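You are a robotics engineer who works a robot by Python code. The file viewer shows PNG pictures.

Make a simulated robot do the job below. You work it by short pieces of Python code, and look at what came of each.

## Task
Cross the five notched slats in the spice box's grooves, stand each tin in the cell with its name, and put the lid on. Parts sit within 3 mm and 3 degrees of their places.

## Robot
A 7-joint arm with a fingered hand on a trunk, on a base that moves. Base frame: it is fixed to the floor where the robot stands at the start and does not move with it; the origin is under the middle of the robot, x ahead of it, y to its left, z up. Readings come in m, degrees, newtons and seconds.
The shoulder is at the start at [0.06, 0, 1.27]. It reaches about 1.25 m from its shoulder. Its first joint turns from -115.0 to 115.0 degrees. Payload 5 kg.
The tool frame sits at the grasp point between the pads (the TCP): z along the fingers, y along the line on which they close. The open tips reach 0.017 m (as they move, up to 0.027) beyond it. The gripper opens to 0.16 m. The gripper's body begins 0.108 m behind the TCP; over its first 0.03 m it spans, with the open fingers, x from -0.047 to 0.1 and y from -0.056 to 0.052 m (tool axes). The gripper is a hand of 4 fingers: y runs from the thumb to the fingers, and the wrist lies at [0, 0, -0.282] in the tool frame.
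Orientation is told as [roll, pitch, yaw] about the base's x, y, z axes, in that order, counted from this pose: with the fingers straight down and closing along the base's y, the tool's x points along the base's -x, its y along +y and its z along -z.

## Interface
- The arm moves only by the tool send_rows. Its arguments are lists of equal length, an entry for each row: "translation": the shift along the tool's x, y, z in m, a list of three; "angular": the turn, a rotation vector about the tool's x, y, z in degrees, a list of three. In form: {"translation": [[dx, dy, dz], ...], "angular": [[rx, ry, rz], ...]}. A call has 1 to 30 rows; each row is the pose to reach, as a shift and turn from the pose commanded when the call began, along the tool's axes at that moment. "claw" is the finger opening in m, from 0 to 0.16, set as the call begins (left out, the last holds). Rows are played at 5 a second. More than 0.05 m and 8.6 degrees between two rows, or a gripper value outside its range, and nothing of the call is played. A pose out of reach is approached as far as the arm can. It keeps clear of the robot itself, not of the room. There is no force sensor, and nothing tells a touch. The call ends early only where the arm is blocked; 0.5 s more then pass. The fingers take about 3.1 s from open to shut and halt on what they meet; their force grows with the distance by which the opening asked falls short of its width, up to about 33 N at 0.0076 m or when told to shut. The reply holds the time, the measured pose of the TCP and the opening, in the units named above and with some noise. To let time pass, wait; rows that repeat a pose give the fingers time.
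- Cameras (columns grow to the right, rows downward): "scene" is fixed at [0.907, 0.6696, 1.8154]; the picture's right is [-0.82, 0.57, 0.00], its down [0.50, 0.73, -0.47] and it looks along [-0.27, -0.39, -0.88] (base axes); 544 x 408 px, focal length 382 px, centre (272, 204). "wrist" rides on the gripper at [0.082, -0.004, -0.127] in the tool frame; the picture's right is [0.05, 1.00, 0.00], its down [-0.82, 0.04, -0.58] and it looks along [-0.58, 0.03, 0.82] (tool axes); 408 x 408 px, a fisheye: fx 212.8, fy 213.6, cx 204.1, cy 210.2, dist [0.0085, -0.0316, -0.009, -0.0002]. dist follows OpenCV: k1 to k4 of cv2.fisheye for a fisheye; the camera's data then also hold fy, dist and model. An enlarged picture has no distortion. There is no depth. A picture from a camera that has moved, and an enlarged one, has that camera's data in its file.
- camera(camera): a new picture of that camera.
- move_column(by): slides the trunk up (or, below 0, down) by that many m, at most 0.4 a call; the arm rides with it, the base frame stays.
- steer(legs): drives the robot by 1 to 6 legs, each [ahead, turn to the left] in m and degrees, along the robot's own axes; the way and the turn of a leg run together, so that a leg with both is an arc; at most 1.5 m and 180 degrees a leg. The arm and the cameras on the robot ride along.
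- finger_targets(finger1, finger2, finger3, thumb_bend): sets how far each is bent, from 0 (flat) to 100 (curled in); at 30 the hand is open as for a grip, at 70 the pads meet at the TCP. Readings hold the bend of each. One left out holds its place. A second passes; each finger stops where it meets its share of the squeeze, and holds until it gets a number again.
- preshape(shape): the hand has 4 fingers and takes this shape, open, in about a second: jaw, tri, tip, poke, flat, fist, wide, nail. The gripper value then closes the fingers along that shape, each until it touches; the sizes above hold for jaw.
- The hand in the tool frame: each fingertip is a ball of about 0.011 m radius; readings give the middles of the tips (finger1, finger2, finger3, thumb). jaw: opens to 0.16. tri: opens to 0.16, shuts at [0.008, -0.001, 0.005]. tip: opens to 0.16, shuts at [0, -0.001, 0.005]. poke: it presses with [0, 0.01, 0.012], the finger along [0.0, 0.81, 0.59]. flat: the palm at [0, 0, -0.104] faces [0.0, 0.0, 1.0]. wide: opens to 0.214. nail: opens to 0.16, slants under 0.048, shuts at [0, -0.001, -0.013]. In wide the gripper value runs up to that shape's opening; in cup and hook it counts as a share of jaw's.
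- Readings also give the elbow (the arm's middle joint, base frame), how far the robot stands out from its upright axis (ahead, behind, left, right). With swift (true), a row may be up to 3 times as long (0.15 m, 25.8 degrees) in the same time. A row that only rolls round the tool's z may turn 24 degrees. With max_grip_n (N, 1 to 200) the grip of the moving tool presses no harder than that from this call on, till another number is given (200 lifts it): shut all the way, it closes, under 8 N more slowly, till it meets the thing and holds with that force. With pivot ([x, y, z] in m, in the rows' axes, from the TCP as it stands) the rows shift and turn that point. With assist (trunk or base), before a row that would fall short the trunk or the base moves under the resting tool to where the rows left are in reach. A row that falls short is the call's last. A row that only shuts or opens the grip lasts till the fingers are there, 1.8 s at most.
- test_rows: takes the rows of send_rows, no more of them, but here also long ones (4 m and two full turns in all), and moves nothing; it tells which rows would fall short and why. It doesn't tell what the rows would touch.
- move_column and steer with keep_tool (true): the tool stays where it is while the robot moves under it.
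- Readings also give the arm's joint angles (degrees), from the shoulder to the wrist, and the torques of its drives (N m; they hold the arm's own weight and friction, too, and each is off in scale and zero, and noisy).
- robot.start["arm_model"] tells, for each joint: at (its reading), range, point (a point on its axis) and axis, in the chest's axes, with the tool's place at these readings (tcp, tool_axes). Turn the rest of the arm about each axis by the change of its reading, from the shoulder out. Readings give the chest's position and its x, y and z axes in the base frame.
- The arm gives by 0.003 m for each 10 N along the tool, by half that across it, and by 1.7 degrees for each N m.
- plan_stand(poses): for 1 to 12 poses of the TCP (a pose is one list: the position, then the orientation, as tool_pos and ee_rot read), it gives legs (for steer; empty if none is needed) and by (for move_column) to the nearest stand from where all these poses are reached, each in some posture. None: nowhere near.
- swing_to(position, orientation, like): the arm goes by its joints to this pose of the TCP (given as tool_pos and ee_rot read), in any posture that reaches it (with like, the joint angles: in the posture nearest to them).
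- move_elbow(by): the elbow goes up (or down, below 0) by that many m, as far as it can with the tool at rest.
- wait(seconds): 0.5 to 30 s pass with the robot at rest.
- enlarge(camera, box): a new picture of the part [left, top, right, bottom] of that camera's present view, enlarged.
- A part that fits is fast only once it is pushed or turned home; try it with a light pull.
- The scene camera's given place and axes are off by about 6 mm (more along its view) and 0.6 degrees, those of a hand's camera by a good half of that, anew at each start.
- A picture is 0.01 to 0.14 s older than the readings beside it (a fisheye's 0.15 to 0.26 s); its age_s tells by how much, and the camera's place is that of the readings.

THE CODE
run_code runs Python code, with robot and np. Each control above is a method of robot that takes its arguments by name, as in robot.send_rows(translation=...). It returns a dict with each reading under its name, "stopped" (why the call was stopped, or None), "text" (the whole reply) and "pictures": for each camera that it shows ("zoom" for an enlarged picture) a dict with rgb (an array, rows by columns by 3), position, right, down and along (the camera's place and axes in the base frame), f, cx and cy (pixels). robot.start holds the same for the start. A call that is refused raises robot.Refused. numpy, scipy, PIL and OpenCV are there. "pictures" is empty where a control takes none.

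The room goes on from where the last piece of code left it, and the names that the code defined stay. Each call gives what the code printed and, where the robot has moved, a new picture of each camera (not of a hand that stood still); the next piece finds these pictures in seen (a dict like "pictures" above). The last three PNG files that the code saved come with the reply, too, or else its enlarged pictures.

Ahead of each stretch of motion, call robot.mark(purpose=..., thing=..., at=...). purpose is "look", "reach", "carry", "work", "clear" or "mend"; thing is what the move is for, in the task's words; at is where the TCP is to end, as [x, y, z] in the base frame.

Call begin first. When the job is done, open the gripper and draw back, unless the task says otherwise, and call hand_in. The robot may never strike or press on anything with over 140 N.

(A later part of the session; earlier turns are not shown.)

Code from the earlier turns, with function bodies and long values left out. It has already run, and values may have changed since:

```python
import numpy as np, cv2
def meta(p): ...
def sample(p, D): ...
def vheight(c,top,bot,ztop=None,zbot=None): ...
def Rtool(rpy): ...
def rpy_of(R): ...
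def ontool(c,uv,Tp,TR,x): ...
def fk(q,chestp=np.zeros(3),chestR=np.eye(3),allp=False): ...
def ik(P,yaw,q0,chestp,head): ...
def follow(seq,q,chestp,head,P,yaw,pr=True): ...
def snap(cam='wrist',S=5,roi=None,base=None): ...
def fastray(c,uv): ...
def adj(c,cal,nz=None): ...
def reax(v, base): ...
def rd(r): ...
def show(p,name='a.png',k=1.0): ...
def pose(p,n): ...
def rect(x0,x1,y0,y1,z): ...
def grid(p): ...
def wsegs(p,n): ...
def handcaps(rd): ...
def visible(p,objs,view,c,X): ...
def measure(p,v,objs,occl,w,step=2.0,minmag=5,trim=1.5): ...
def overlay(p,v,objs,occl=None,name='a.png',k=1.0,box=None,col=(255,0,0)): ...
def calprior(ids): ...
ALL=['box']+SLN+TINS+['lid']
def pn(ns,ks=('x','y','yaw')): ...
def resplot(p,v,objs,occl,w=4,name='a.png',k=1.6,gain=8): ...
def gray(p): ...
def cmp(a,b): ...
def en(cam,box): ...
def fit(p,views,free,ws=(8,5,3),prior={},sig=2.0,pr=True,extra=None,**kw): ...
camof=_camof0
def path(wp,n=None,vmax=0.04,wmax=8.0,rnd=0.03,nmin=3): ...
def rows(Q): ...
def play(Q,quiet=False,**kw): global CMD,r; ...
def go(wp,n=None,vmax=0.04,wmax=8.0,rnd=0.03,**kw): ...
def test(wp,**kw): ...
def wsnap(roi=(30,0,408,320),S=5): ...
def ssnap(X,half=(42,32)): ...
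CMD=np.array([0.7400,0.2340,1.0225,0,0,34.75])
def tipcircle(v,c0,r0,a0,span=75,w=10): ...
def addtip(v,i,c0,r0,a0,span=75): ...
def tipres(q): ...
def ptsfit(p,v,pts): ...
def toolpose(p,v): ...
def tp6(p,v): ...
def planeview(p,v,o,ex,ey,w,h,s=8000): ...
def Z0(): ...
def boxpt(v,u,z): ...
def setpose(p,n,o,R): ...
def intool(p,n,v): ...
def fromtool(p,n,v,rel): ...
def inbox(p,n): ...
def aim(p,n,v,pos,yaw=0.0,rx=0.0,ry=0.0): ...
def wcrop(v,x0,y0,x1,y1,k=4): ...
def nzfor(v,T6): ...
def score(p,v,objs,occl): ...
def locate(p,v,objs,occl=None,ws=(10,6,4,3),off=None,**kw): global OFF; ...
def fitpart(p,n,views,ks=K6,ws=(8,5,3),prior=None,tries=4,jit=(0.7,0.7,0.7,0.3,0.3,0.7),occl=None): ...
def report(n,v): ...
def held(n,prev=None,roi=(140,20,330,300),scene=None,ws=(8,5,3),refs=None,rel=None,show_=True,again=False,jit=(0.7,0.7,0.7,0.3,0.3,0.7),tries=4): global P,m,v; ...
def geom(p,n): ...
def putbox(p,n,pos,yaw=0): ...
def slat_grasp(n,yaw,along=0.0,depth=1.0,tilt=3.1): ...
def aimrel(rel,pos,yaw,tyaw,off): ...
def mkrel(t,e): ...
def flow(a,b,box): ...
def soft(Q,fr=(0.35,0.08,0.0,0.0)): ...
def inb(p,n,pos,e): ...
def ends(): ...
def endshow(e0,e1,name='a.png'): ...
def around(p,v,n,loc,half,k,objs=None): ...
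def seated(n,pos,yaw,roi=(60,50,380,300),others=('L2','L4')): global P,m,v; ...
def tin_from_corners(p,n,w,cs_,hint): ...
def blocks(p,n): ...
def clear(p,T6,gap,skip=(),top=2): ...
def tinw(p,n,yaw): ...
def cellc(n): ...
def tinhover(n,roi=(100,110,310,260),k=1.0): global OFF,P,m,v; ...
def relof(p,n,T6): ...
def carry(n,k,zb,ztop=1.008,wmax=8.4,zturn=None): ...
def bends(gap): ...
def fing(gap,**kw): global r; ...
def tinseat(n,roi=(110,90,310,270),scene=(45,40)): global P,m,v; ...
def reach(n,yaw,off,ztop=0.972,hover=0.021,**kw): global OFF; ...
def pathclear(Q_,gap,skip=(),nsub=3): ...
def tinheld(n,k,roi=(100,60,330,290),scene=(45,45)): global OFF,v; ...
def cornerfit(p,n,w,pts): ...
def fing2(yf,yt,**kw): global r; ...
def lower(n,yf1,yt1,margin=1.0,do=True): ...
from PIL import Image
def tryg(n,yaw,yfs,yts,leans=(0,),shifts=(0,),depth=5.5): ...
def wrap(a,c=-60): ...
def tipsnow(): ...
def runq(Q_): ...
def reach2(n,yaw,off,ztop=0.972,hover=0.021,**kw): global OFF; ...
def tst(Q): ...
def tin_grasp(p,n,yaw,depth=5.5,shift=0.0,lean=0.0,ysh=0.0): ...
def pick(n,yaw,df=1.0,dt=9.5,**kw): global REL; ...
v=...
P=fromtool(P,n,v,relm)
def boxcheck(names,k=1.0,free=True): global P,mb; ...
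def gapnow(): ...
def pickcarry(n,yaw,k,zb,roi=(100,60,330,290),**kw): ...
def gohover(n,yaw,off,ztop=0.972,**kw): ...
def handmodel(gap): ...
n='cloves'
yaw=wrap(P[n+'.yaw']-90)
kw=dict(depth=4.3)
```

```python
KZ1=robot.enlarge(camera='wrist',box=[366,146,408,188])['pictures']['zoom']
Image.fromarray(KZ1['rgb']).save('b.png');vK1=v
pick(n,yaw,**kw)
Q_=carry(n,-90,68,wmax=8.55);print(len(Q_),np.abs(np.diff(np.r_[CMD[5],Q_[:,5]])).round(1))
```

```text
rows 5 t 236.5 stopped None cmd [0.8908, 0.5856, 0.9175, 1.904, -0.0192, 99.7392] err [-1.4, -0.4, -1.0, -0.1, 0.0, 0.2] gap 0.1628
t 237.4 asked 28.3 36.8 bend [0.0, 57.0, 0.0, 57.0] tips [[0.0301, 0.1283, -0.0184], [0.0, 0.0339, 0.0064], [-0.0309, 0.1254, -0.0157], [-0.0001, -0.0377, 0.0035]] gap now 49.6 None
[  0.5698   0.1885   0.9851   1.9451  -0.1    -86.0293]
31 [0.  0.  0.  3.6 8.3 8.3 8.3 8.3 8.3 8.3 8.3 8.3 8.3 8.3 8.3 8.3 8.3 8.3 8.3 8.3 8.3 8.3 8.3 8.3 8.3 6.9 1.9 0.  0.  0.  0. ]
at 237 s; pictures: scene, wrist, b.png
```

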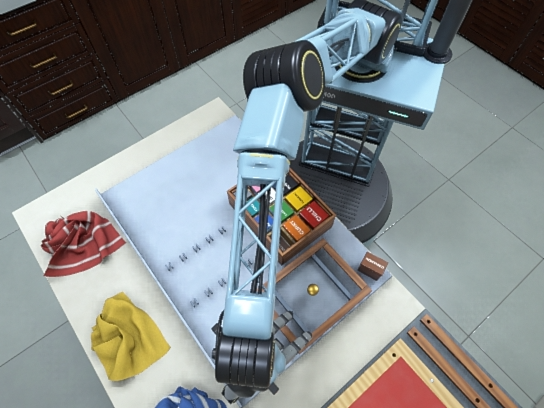

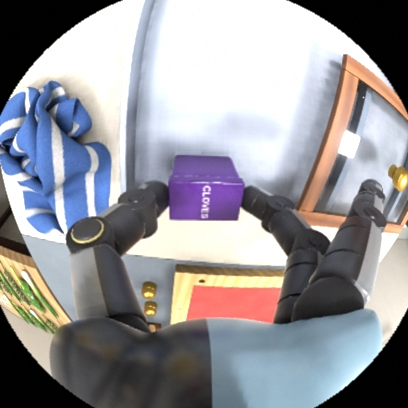

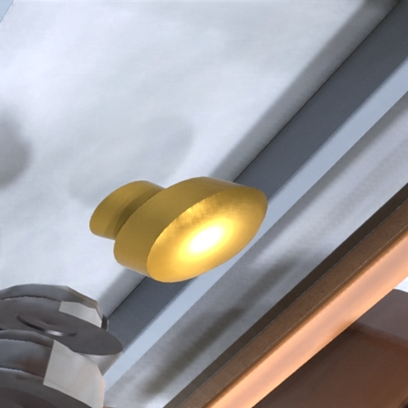

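```python
runq(Q_[:30]);tinheld(n,-90)
```

```text
rows 30 t 243.8 stopped None cmd [0.5698, 0.1885, 0.9851, 1.9451, -0.1, -86.0293] err [-0.3, -0.6, -0.4, -0.1, -0.3, 0.3] gap 0.1558
  tips [[0.0301, 0.1283, -0.0184], [0.0003, 0.0359, 0.0072], [-0.0309, 0.1254, -0.0157], [-0.0001, -0.0377, 0.0035]] bend [0.0, 57.0, 0.0, 57.0] 
  q [13.8, 7.7, -4.7, 139.2, -0.1, 31.5, 12.2] tau [-0.6, -17.81, 0.12, -10.58, 0.02, -0.55, -0.07] trunk [-0.495, 0.495]
W61 noise [-0.1, -0.01, 0.0, 0.06, -0.33, 0.22] sd [0.07, 0.08, 0.03, 0.1, 0.11, 0.17] [('box', 214, 0.73), ('S1', 131, 0.63), ('L2', 60, 1.31), ('L4', 76, 1.17), ('S5', 28, 0.82), ('cardamom', 56, 0.71), ('salt', 97, 1.26), ('mace', 62, 0.65), ('pepper', 76, 1.42), ('fennel', 64, 0.26), ('turmeric', 50, 0.9), ('mustard', 45, 0.87), ('cumin', 68, 0.28)] off [-0.95 -0.81 -0.09 -0.11 -0.3   0.3 ]
cloves x=568.18(0.31) y=186.30(0.18) z=68.97(0.24) yaw=4.37(0.25) rx=-0.79(0.13) ry=1.79(0.36) [('W61', 120, 0.35), ('M61', 91, 0.4)]
in box [-50.82, -91.29, 68.97] [-0.79, 1.79, 0.25]
in tool [-0.99, -2.54, 55.34] [-0.39, -3.62, 89.89]
off centre [ 1.1  -1.57] planned in tool [ 0.   -2.84 56.18]
at 244 s; pictures: scene, wrist, a.png
```

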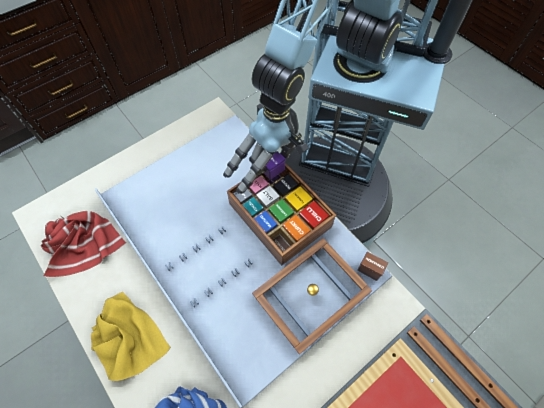

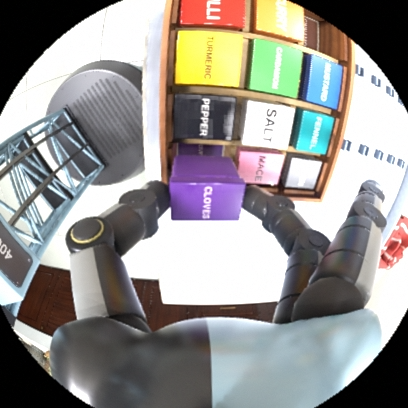

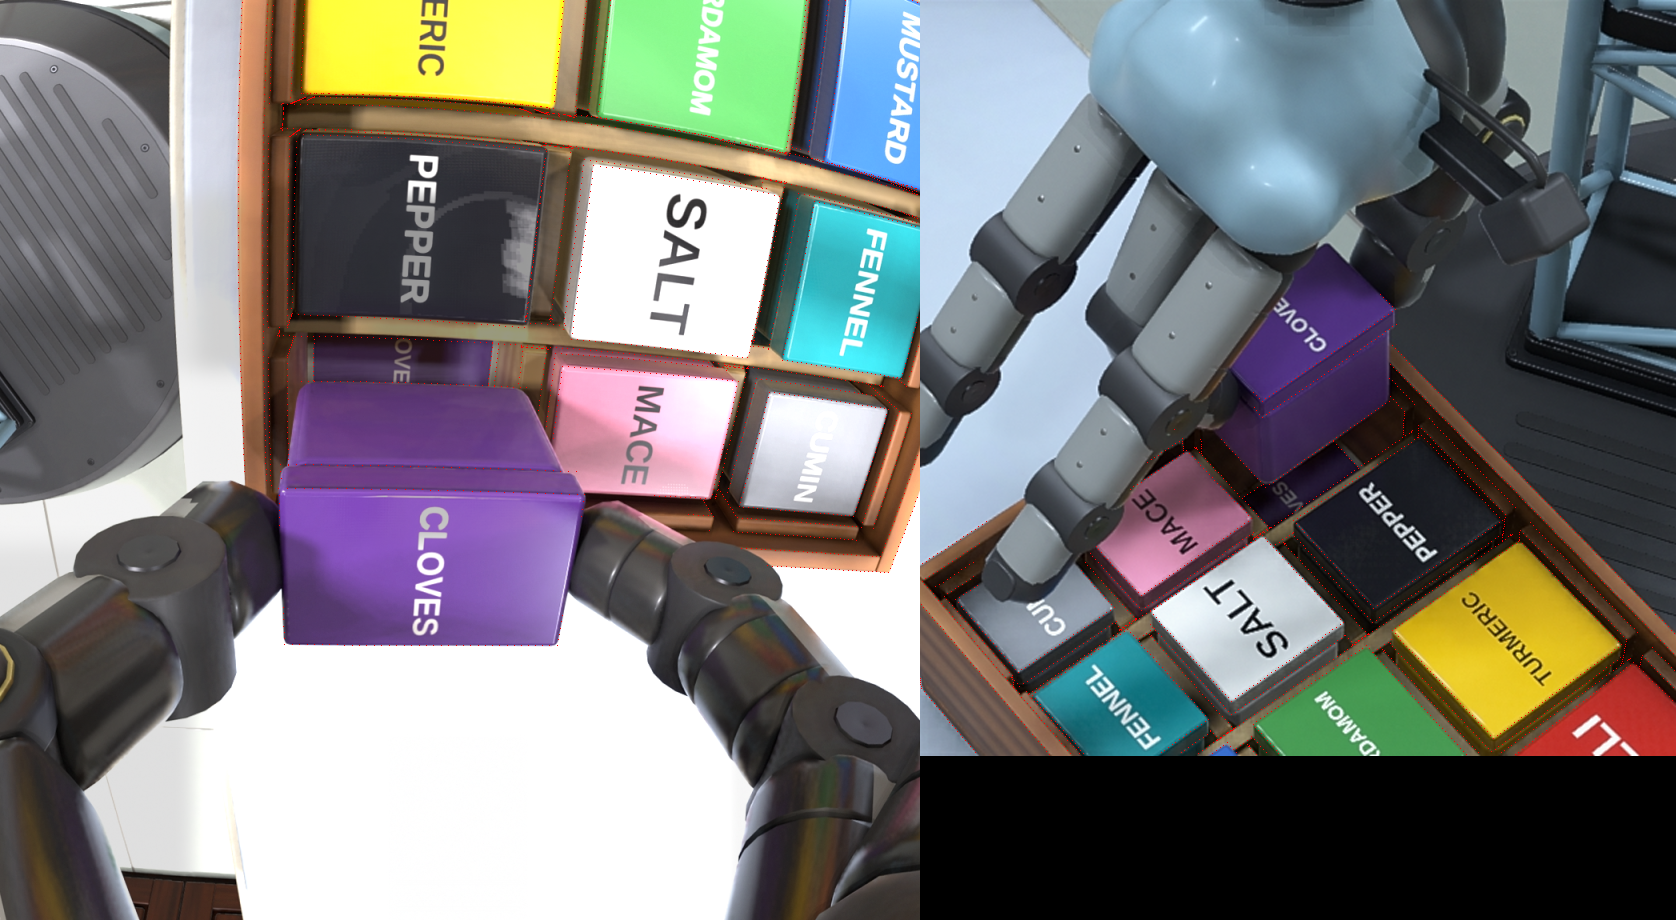

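```python
lower('cloves',41.0,43.0,margin=0.0)
tinseat('cloves')
```

```text
release at 40.0 drop 32.0 (0.3, 'box', 'thumbnail') [  0.5669   0.1891   0.9562   3.7283   0.7058 -86.2839]
rows 6 t 245.5 stopped None cmd [0.5669, 0.1891, 0.9562, 3.7283, 0.7058, -86.2839] err [1.9, 0.1, -1.3, 0.1, -0.1, 0.1] gap 0.1558
t 246.4 asked 41.0 43.0 bend [0.0, 55.0, 0.0, 53.0] tips [[0.0301, 0.1283, -0.0184], [-0.0003, 0.0414, 0.0053], [-0.0309, 0.1254, -0.0157], [0.0003, -0.0452, 0.0049]] gap now 64.6 None
W62 noise [0.01, 0.0, -0.1, 0.6, -0.77, 0.74] sd [0.08, 0.08, 0.05, 0.07, 0.09, 0.14] [('box', 145, 0.97), ('S1', 66, 0.55), ('L2', 42, 0.99), ('L4', 50, 1.13), ('S5', 19, 0.8), ('cardamom', 30, 1.67), ('salt', 97, 0.91), ('mace', 61, 0.4), ('pepper', 75, 1.12), ('fennel', 12, 0.46), ('cumin', 30, 0.23)] off [-0.71 -1.16 -0.19  0.11 -0.05  0.06]
cloves x=567.84(0.63) y=186.61(0.47) z=7.44(0.32) yaw=3.81(0.36) rx=-0.89(0.40) ry=0.31(0.73) [('W62', 125, 0.16), ('M62', 85, 0.18)]
free fit: off centre [ 0.78 -1.23 -0.56] angles [-0.89  0.31 -0.32]
cloves x=568.59(0.08) y=187.79(0.05) yaw=3.94(0.19) [('W62', 110, 0.38), ('M62', 84, 0.45)]
standing: off centre [ 1.62 -0.11 -0.  ] angles [ 0.    0.   -0.18]
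at 246 s; pictures: scene, wrist, a.png
```

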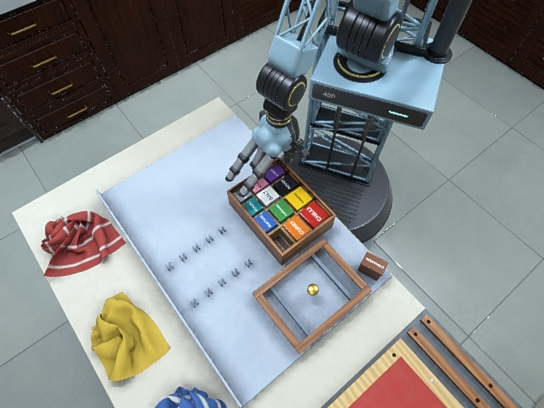

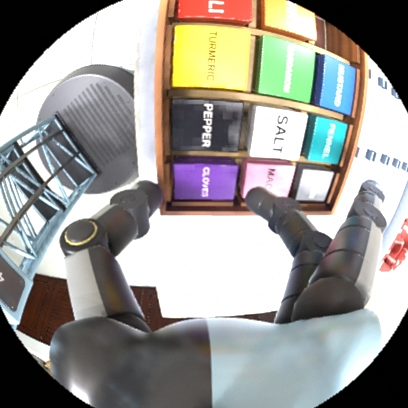

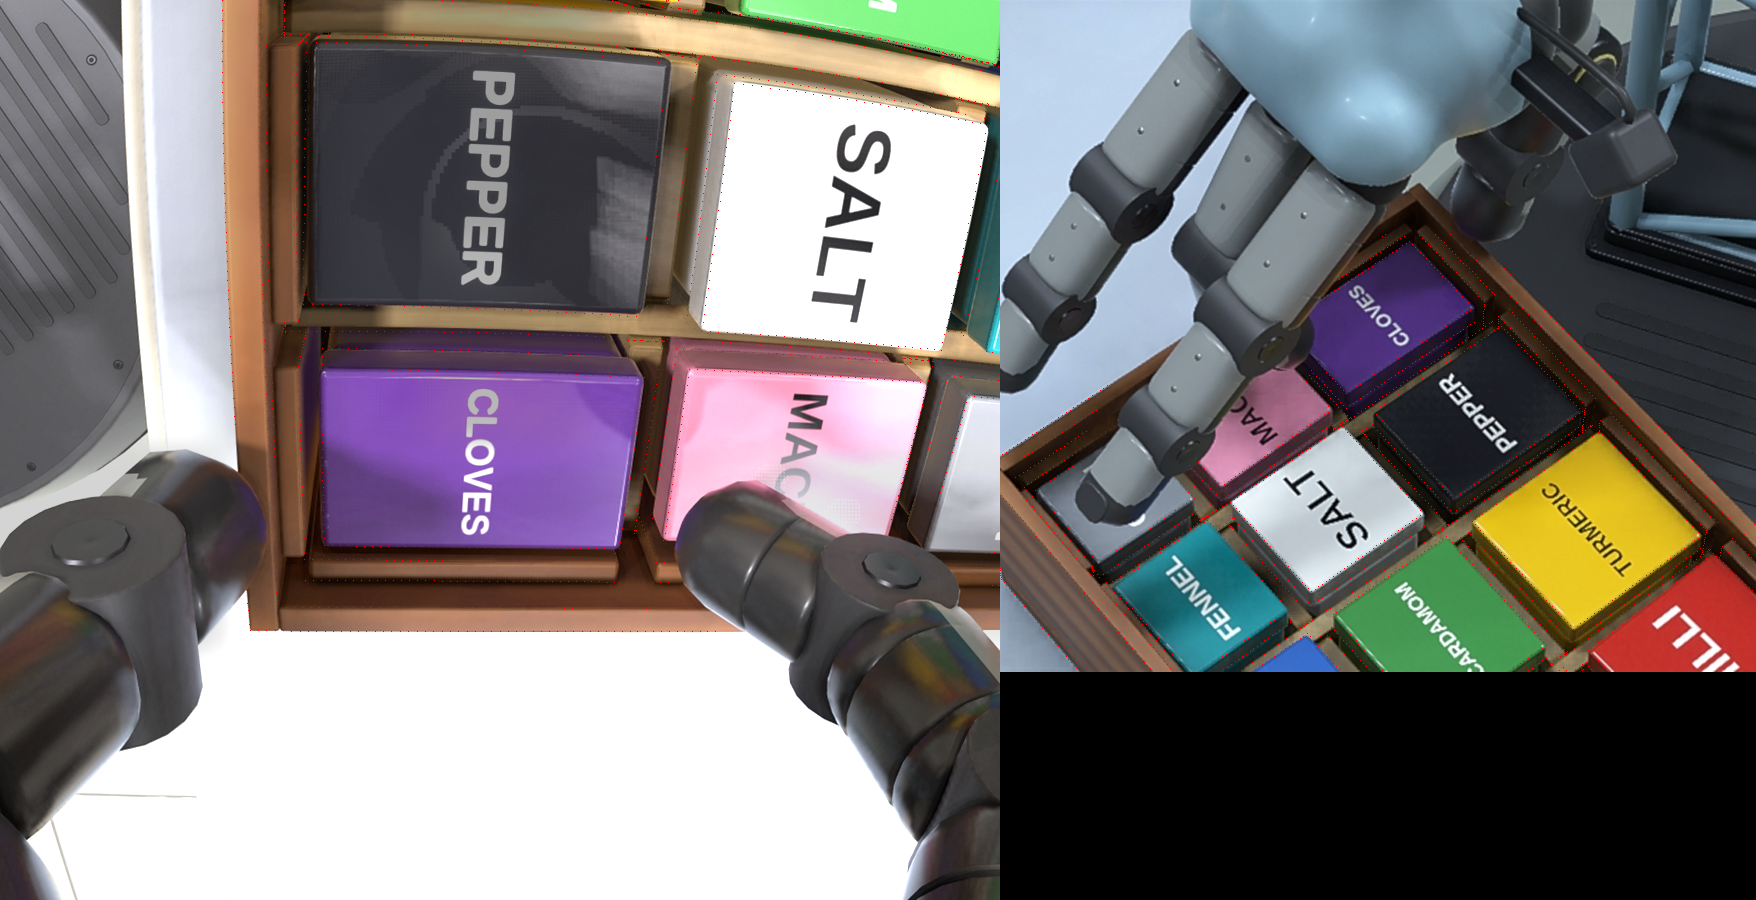

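```python
n='cinnamon';yaw=wrap(P[n+'.yaw']-90);kw=dict(depth=4.3);print(yaw)
gohover(n,yaw,[-0.002,-0.0015,-0.0002,0.1,0.1,0.1],ztop=0.978,**kw)
```

```text
-65.44753328520477
[(11.5, 'lid', 'fingernail'), (12.1, 'cinnamon', 'finger'), (125.0, 'box', 'thumb')]
[  0.5137   0.5469   0.9171   2.3749  -0.1    -65.5475]
16 rows; least room [(6.1, 'box', 'thumb', 1)] mid [(21.0, 'box', 'thumbnail', 3)]
rows 16 t 249.7 stopped None cmd [0.5137, 0.5469, 0.9381, 2.3749, -0.1, -65.5475] err [-1.4, -0.6, -1.1, 0.0, 0.2, 0.2] gap 0.1625
  tips [[0.0301, 0.1283, -0.0184], [-0.0003, 0.0414, 0.0053], [-0.0309, 0.1254, -0.0157], [0.0003, -0.0452, 0.0049]] bend [0.0, 55.0, 0.0, 54.0] 
  q [-13.7, 26.7, 8.1, 117.7, -8.6, 34.0, 38.2] tau [-0.62, -30.44, 0.74, -11.35, -0.05, -0.49, -0.04] trunk [-0.495, 0.495]
scene: hidden
W63 noise [0.02, 0.07, 0.0, -1.05, -3.24, 0.5] sd [0.09, 0.09, 0.05, 0.09, 0.12, 0.27] [('box', 11, 1.29), ('cinnamon', 106, 0.43), ('lid', 93, 0.36)] off [-2.94 -3.25 -0.6   0.02  0.25  0.23]
in box [-82.16, 270.68, 0.0] [0.0, 0.0, 20.43]
in tool [0.99, -2.5, 76.82] [-0.16, -2.39, 90.13]
at 250 s; pictures: scene, wrist, a.png
```

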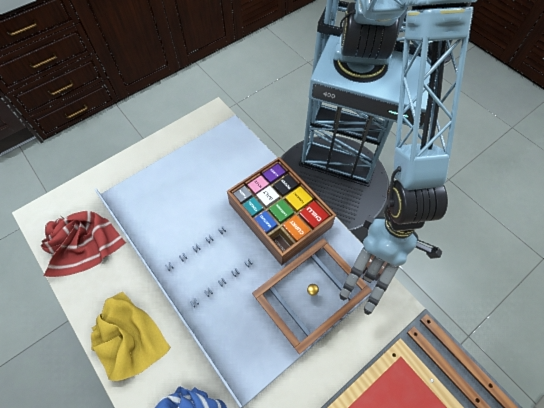

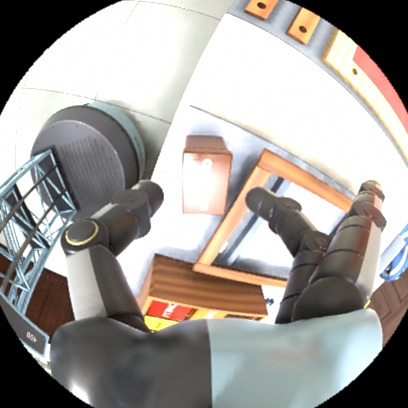

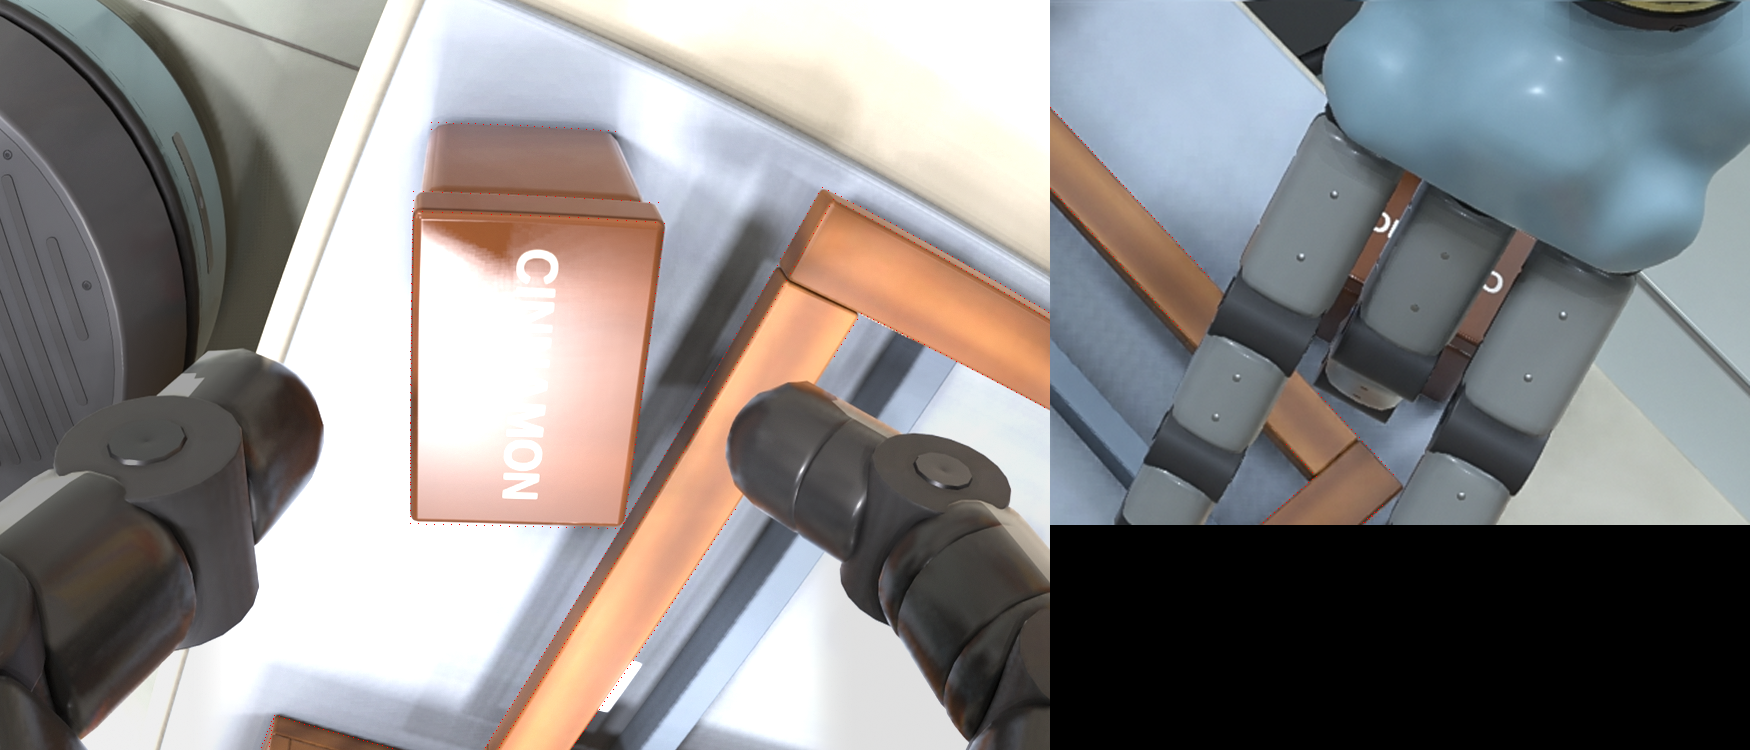

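```python
mL=ssnap(np.array([P['lid.x']/1000,P['lid.y']/1000,P['z0']/1000+0.03]),half=(66,60));mL['id']='ML1'
KZ2=robot.enlarge(camera='scene',box=[299,278,327,299])['pictures']['zoom'];Image.fromarray(KZ2['rgb']).save('b.png')
vL=wsnap(roi=(190,140,370,300))
overlay(P,mL,ALL,name='c.png',k=1.6)
pickcarry(n,yaw,-90,68,**kw)
```

```text
rows 5 t 250.9 stopped None cmd [0.5146, 0.5487, 0.9172, 2.4666, -0.1256, -65.682] err [-0.9, -0.5, -0.2, -0.1, 0.2, 0.4] gap 0.1625
t 252.2 asked 20.4 28.9 bend [0.0, 61.0, 0.0, 61.0] tips [[0.0301, 0.1283, -0.0184], [-0.0005, 0.029, 0.0065], [-0.0309, 0.1254, -0.0157], [-0.0005, -0.0295, 0.0043]] gap now 36.5 None
[  0.6691   0.3636   0.9851   2.4749  -0.1    -86.0293]
15
rows 15 t 255.4 stopped None cmd [0.6691, 0.3636, 0.9851, 2.4749, -0.1, -86.0293] err [-1.5, -0.5, -0.0, 0.0, 0.0, 0.3] gap 0.1489
  tips [[0.0301, 0.1283, -0.0184], [-0.0001, 0.0276, 0.0074], [-0.0309, 0.1254, -0.0157], [-0.0004, -0.0316, 0.0035]] bend [0.0, 61.0, 0.0, 60.0] 
  q [3.8, 21.6, -0.1, 118.0, -1.8, 38.2, 28.2] tau [-0.58, -28.59, 0.11, -11.82, -0.1, -0.55, -0.03] trunk [-0.495, 0.495]
W65 noise [0.06, -0.01, 0.03, -1.32, -1.18, 0.1] sd [0.04, 0.07, 0.02, 0.1, 0.06, 0.14] [('box', 355, 0.42), ('S1', 4, 1.04), ('L2', 120, 1.1), ('S3', 5, 0.69), ('L4', 43, 1.12), ('S5', 16, 1.37), ('cardamom', 24, 0.54), ('curry', 64, 0.51), ('chilli', 52, 0.25), ('salt', 72, 0.88), ('mace', 62, 0.53), ('pepper', 9, 2.44), ('fennel', 77, 0.32), ('turmeric', 17, 0.3), ('mustard', 15, 0.47), ('cumin', 59, 0.24), ('cloves', 35, 0.25)] off [-2.67 -1.59 -0.19  0.15  0.13  0.35]
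cinnamon x=664.72(0.22) y=361.15(0.19) z=68.92(0.21) yaw=4.11(0.15) rx=-0.63(0.14) ry=2.69(0.27) [('W65', 135, 0.35), ('M65', 61, 0.28)]
in box [58.04, 76.18, 68.92] [-0.63, 2.69, -0.01]
in tool [-0.78, -4.35, 55.2] [-0.67, -5.32, 90.21]
off centre [-1.76 -1.58] planned in tool [ 0.   -3.31 56.16]
at 255 s; pictures: scene, wrist, b.png, c.png, a.png
```

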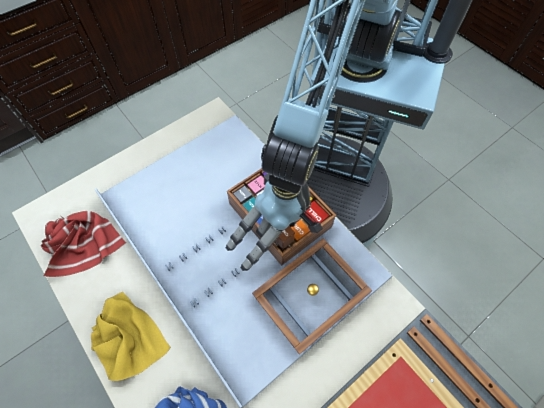

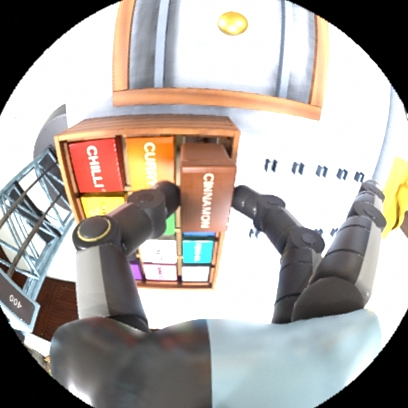

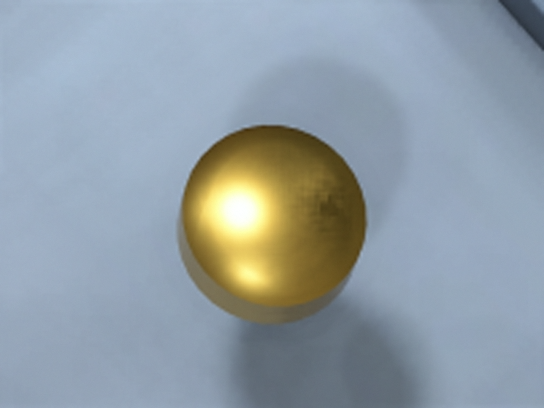

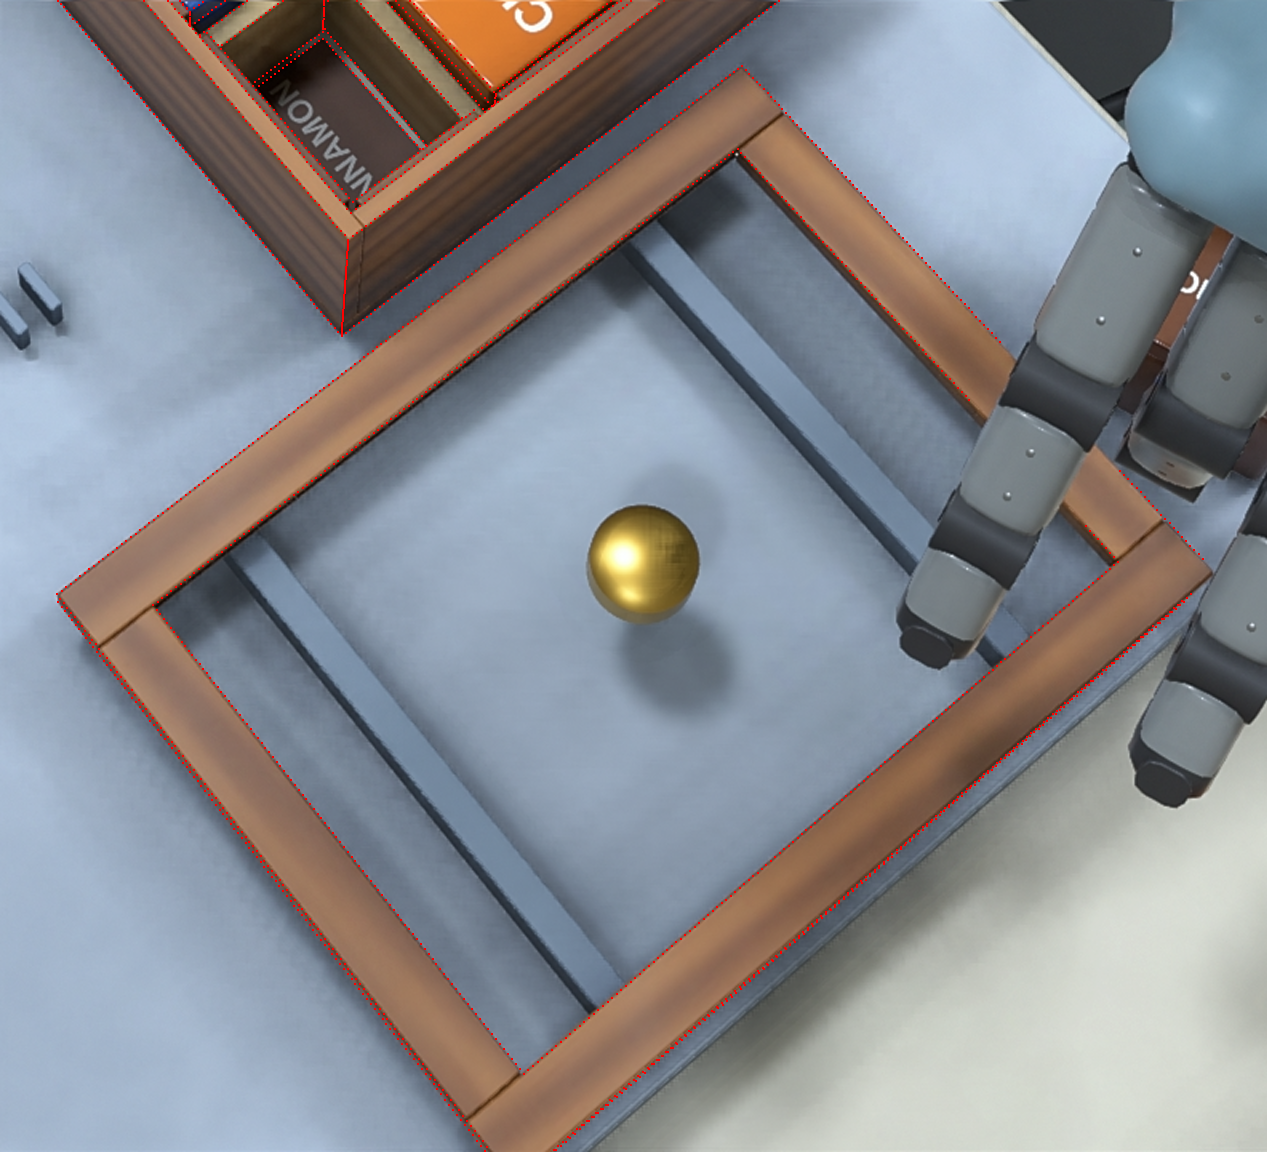

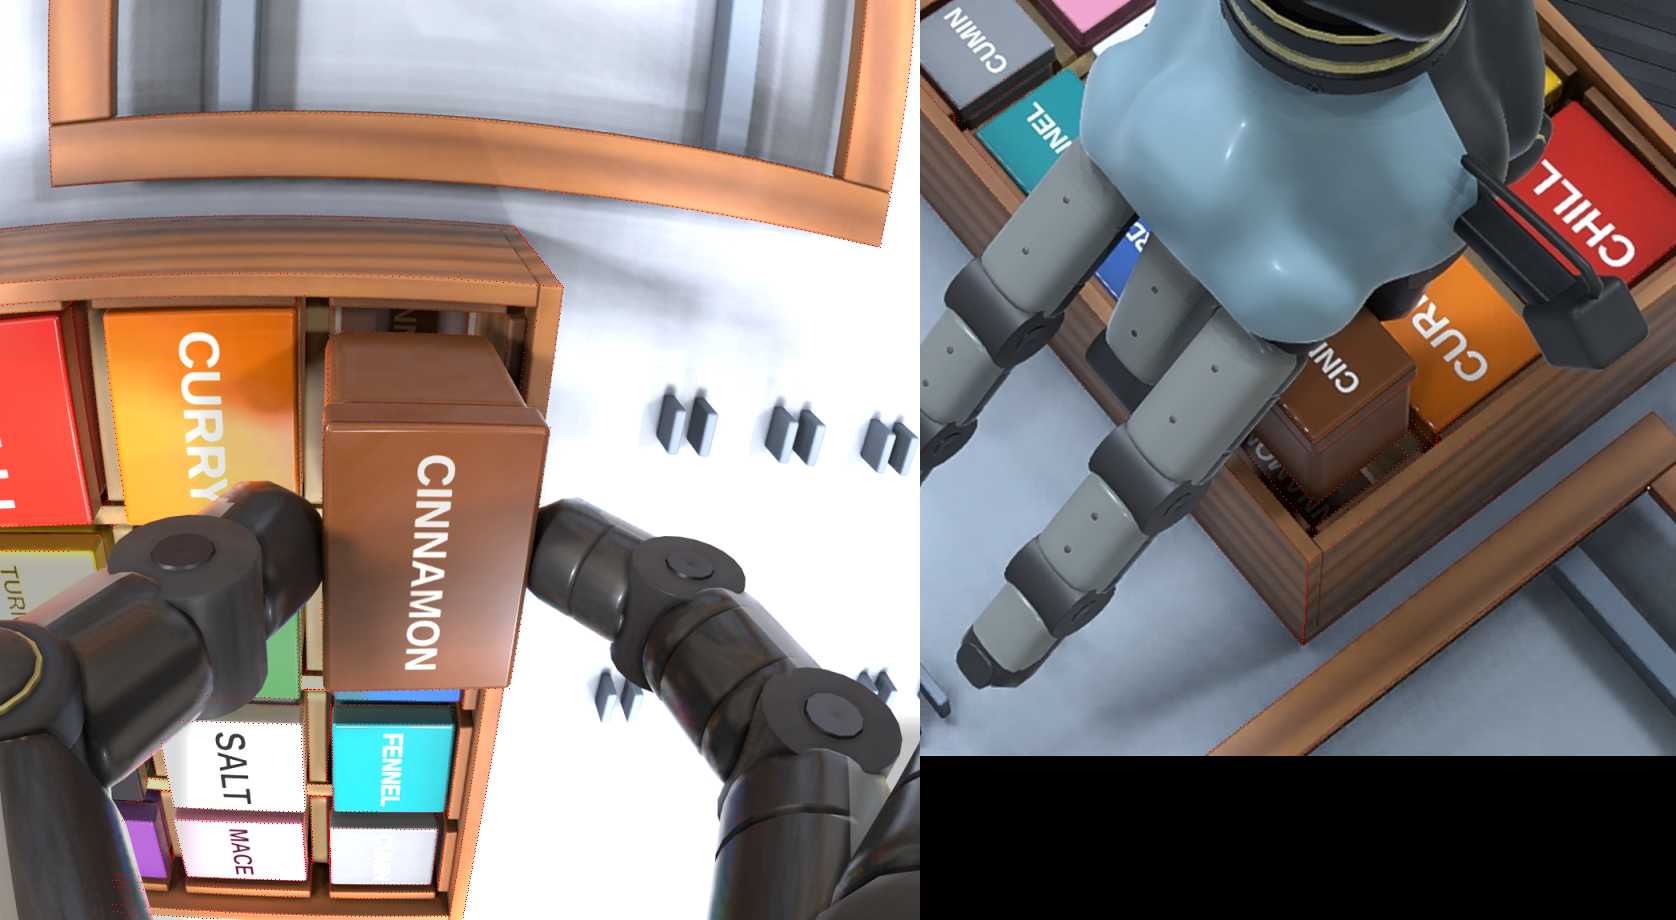

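```python
KZ3=robot.enlarge(camera='wrist',box=[208,0,256,48])['pictures']['zoom'];Image.fromarray(KZ3['rgb']).save('b.png');vK3=v
lower('cinnamon',35.0,37.0,margin=0.5)
tinseat('cinnamon')
```

```text
release at 37.0 drop 29.0 (0.5, 'box', 'fingernail') [  0.6682   0.3645   0.9532   5.1668   0.5383 -86.0236]
rows 8 t 257.3 stopped None cmd [0.6682, 0.3645, 0.9532, 5.1668, 0.5383, -86.0236] err [-0.1, -0.1, 0.5, 0.0, 0.1, 0.4] gap 0.149
t 258.2 asked 35.0 37.0 bend [0.0, 57.0, 0.0, 57.0] tips [[0.0301, 0.1283, -0.0184], [-0.001, 0.0356, 0.0059], [-0.0309, 0.1254, -0.0157], [0.0001, -0.0393, 0.0039]] gap now 52.9 None
W66 noise [0.05, -0.04, 0.01, -0.63, -0.31, -0.2] sd [0.05, 0.07, 0.03, 0.07, 0.06, 0.11] [('box', 270, 0.55), ('S1', 15, 0.44), ('L2', 127, 0.86), ('S3', 12, 0.49), ('L4', 18, 0.45), ('S5', 15, 0.53), ('cardamom', 65, 0.69), ('curry', 54, 0.63), ('chilli', 3, 0.36), ('salt', 44, 0.76), ('pepper', 7, 1.59), ('fennel', 39, 0.54), ('mustard', 87, 0.57)] off [-2.58 -1.4  -0.11  0.04 -0.05  0.29]
cinnamon x=667.99(0.52) y=360.90(0.53) z=6.68(0.40) yaw=4.33(0.18) rx=-1.26(0.42) ry=-1.55(0.58) [('W66', 119, 0.36), ('M66', 34, 0.29)]
free fit: off centre [ 1.48 -2.07 -1.32] angles [-1.26 -1.55  0.21]
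cinnamon x=667.92(0.06) y=362.66(0.07) yaw=4.40(0.23) [('W66', 117, 0.56), ('M66', 35, 0.3)]
standing: off centre [ 1.54 -0.31 -0.  ] angles [0.   0.   0.28]
at 258 s; pictures: scene, wrist, b.png, a.png
```

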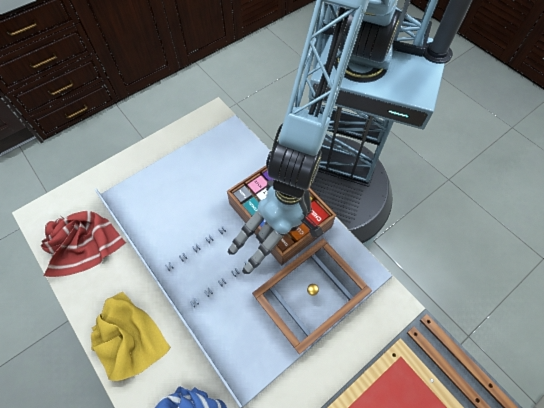

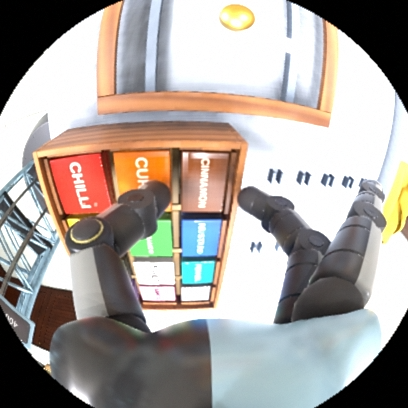

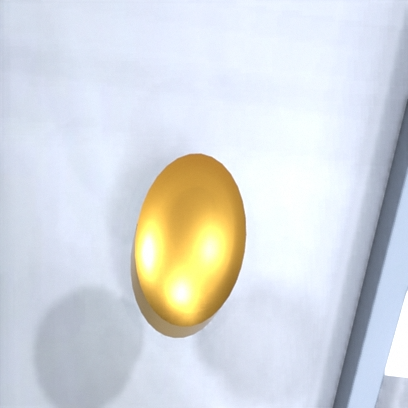

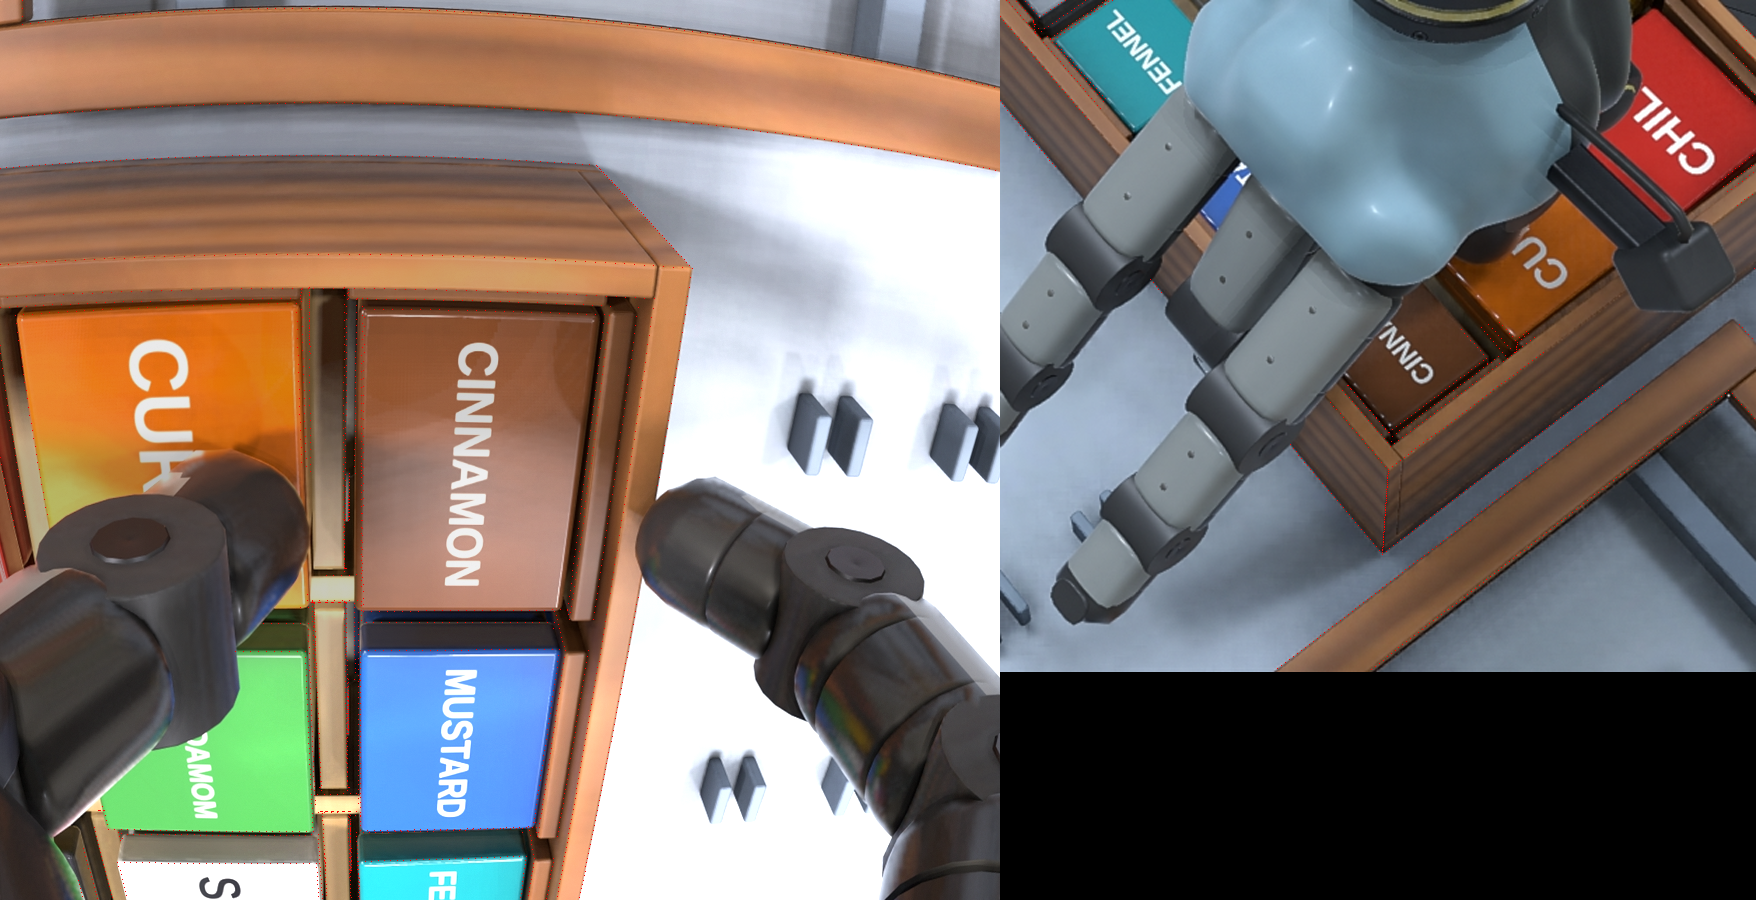

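```python
print({k:(x.shape if hasattr(x,'shape') else x) for k,x in vK1.items()})
print({k:(x.shape if hasattr(x,'shape') else x) for k,x in camof(P,vK1).items()})
print({k:(x.shape if k=='rgb' else x) for k,x in KZ1.items()})
print({k:(x.shape if k=='rgb' else x) for k,x in KZ2.items()})
print({k:(x.shape if k=='rgb' else x) for k,x in mL.items()})
for k in ('position','right','down','along'):print(k,vK1[k] if k in vK1 else None,camof(P,vK1).get(k))
```

```text
{'position': (3,), 'right': (3,), 'down': (3,), 'along': (3,), 'f': 1064.0, 'cx': 520.5, 'cy': 500.99999999999994, 'fy': 1068.0, 'dist': (4,), 'model': 'fisheye', 'age_s': 0.212, 'rgb': (750, 1050, 3), 'cam': 'wrist', 'id': 'W60', 'rd': {'stopped': None, 'text': "clock: 235.1\ntool_pos: [0.8875, 0.587, 0.938]\nee_rot: [1.9, 0.0, 99.9]\nfinger_gap: 0.1628\nshape: fingers\nbend: [0.0, 54.0, 0.0, 54.0]\nfingertips: [[0.0301, 0.1283, -0.0184], [-0.0002, 0.0425, 0.0068], [-0.0309, 0.1254, -0.0157], [-0.0002, -0.045, 0.0044]]\njoint angles: [13.6, 61.1, 32.3, 57.1, -28.7, 70.4, -140.3]\njoint torques: [-0.43, -49.51, 7.82, -12.97, 0.15, -0.21, -0.05]\nelbow: [0.5992, 0.2607, 1.3491]\njoints allow a turn about the tool's z of: [350.0, -40.0]\ntrunk travel left (down, up): [-0.495, 0.495]\nrobot x, y, heading: [0.1297, 0.0385, 34.7]\nstands out: [1.023, 0.31, 0.35, 0.35]\nchest position: [0.1315, 0.0407, 1.139]\nchest axes: [[0.8201, 0.5723, -0.0001], [-0.5723, 0.8201, 0.0], [0.0001, 0.0, 1.0]]", 'clock': 235.1, 'tool_pos': [0.8875, 0.587, 0.938], 'ee_rot': [1.9, 0.0, 99.9], 'finger_gap': 0.1628, 'shape': 'fingers', 'bend': [0.0, 54.0, 0.0, 54.0], 'fingertips': [[0.0301, 0.1283, -0.0184], [-0.0002, 0.0425, 0.0068], [-0.0309, 0.1254, -0.0157], [-0.0002, -0.045, 0.0044]], 'joint angles': [13.6, 61.1, 32.3, 57.1, -28.7, 70.4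, -140.3], 'joint torques': [-0.43, -49.51, 7.82, -12.97, 0.15, -0.21, -0.05], 'elbow': [0.5992, 0.2607, 1.3491], "joints allow a turn about the tool's z of": [350.0, -40.0], 'trunk travel left (down, up)': [-0.495, 0.495], 'robot x, y, heading': [0.1297, 0.0385, 34.7], 'stands out': [1.023, 0.31, 0.35, 0.35], 'chest position': [0.1315, 0.0407, 1.139], 'chest axes': [[0.8201, 0.5723, -0.0001], [-0.5723, 0.8201, 0.0], [0.0001, 0.0, 1.0]]}, 'cmd': (6,), '_f': (750, 1050, 3)}
{'position': (3,), 'right': (3,), 'down': (3,), 'along': (3,), 'f': 1064.0, 'cx': 520.5, 'cy': 500.99999999999994, 'fy': 1068.0, 'dist': (4,), 'model': 'fisheye', 'age_s': 0.212, 'rgb': (750, 1050, 3), 'cam': 'wrist', 'id': 'W60', 'rd': {'stopped': None, 'text': "clock: 235.1\ntool_pos: [0.8875, 0.587, 0.938]\nee_rot: [1.9, 0.0, 99.9]\nfinger_gap: 0.1628\nshape: fingers\nbend: [0.0, 54.0, 0.0, 54.0]\nfingertips: [[0.0301, 0.1283, -0.0184], [-0.0002, 0.0425, 0.0068], [-0.0309, 0.1254, -0.0157], [-0.0002, -0.045, 0.0044]]\njoint angles: [13.6, 61.1, 32.3, 57.1, -28.7, 70.4, -140.3]\njoint torques: [-0.43, -49.51, 7.82, -12.97, 0.15, -0.21, -0.05]\nelbow: [0.5992, 0.2607, 1.3491]\njoints allow a turn about the tool's z of: [350.0, -40.0]\ntrunk travel left (down, up): [-0.495, 0.495]\nrobot x, y, heading: [0.1297, 0.0385, 34.7]\nstands out: [1.023, 0.31, 0.35, 0.35]\nchest position: [0.1315, 0.0407, 1.139]\nchest axes: [[0.8201, 0.5723, -0.0001], [-0.5723, 0.8201, 0.0], [0.0001, 0.0, 1.0]]", 'clock': 235.1, 'tool_pos': [0.8875, 0.587, 0.938], 'ee_rot': [1.9, 0.0, 99.9], 'finger_gap': 0.1628, 'shape': 'fingers', 'bend': [0.0, 54.0, 0.0, 54.0], 'fingertips': [[0.0301, 0.1283, -0.0184], [-0.0002, 0.0425, 0.0068], [-0.0309, 0.1254, -0.0157], [-0.0002, -0.045, 0.0044]], 'joint angles': [13.6, 61.1, 32.3, 57.1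, -28.7, 70.4, -140.3], 'joint torques': [-0.43, -49.51, 7.82, -12.97, 0.15, -0.21, -0.05], 'elbow': [0.5992, 0.2607, 1.3491], "joints allow a turn about the tool's z of": [350.0, -40.0], 'trunk travel left (down, up)': [-0.495, 0.495], 'robot x, y, heading': [0.1297, 0.0385, 34.7], 'stands out': [1.023, 0.31, 0.35, 0.35], 'chest position': [0.1315, 0.0407, 1.139], 'chest axes': [[0.8201, 0.5723, -0.0001], [-0.5723, 0.8201, 0.0], [0.0001, 0.0, 1.0]]}, 'cmd': (6,), '_f': (750, 1050, 3)}
{'position': array([0.9092, 0.5066, 1.0635]), 'right': array([-0.9742, -0.2233,  0.0323]), 'down': array([-0.1638,  0.7983,  0.5795]), 'along': array([-0.1552,  0.5593, -0.8143]), 'f': 597.8, 'cx': -579.4, 'cy': 398.2, 'age_s': 0.212, 'rgb': (408, 408, 3)}
{'position': array([0.907 , 0.6696, 1.8154]), 'right': array([-0.8248,  0.5654,  0.    ]), 'down': array([ 0.4987,  0.7276, -0.4711]), 'along': array([-0.2663, -0.3886, -0.8821]), 'f': 6108.5, 'cx': -384.0, 'cy': -1148.0, 'age_s': 0.045, 'rgb': (408, 544, 3)}
{'position': array([0.907 , 0.6696, 1.8154]), 'right': array([-0.8248,  0.5654,  0.    ]), 'down': array([ 0.4987,  0.7276, -0.4711]), 'along': array([-0.2663, -0.3886, -0.8821]), 'f': 2290.8, 'cx': 156.0, 'cy': -162.0, 'age_s': 0.045, 'rgb': (720, 792, 3), 'cam': 'scene', 'id': 'ML1', 'rd': {'stopped': None, 'text': "clock: 249.7\ntool_pos: [0.5123, 0.5463, 0.937]\nee_rot: [2.4, 0.1, -65.3]\nfinger_gap: 0.1625\nshape: fingers\nbend: [0.0, 55.0, 0.0, 54.0]\nfingertips: [[0.0301, 0.1283, -0.0184], [-0.0003, 0.0414, 0.0053], [-0.0309, 0.1254, -0.0157], [0.0003, -0.0452, 0.0049]]\njoint angles: [-13.7, 26.7, 8.1, 117.7, -8.6, 34.0, 38.2]\njoint torques: [-0.62, -30.44, 0.74, -11.35, -0.05, -0.49, -0.04]\nelbow: [0.3486, 0.2752, 1.5674]\njoints allow a turn about the tool's z of: [200.0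, -260.0]\ntrunk travel left (down, up): [-0.495, 0.495]\nrobot x, y, heading: [0.1297, 0.0385, 34.7]\nstands out: [0.749, 0.31, 0.35, 0.35]\nchest position: [0.1312, 0.0402, 1.14]\nchest axes: [[0.8201, 0.5722, 0.0], [-0.5722, 0.8201, -0.0002], [-0.0001, 0.0002, 1.0]]", 'clock': 249.7, 'tool_pos': [0.5123, 0.5463, 0.937], 'ee_rot': [2.4, 0.1, -65.3], 'finger_gap': 0.1625, 'shape': 'fingers', 'bend': [0.0, 55.0, 0.0, 54.0], 'fingertips': [[0.0301, 0.1283, -0.0184], [-0.0003, 0.0414, 0.0053], [-0.0309, 0.1254, -0.0157], [0.0003, -0.0452, 0.0049]], 'joint angles': [-13.7, 26.7, 8.1, 117.7, -8.6, 34.0, 38.2], 'joint torques': [-0.62, -30.44, 0.74, -11.35, -0.05, -0.49, -0.04], 'elbow': [0.3486, 0.2752, 1.5674], "joints allow a turn about the tool's z of": [200.0, -260.0], 'trunk travel left (down, up)': [-0.495, 0.495], 'robot x, y, heading': [0.1297, 0.0385, 34.7], 'stands out': [0.749, 0.31, 0.35, 0.35], 'chest position': [0.1312, 0.0402, 1.14], 'chest axes': [[0.8201, 0.5722, 0.0], [-0.5722, 0.8201, -0.0002], [-0.0001, 0.0002, 1.0]]}}
position [0.9092 0.5066 1.0635] [0.91156963 0.50192701 1.06690319]
right [-0.9742 -0.2233  0.0323] [-0.97271769 -0.22967606  0.03269882]
down [-0.1638  0.7983  0.5795] [-0.16799773  0.79456775  0.58347138]
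along [-0.1552  0.5593 -0.8143] [-0.15999083  0.56205961 -0.81147516]
at 258 s; pictures: none, as the robot has not moved
```

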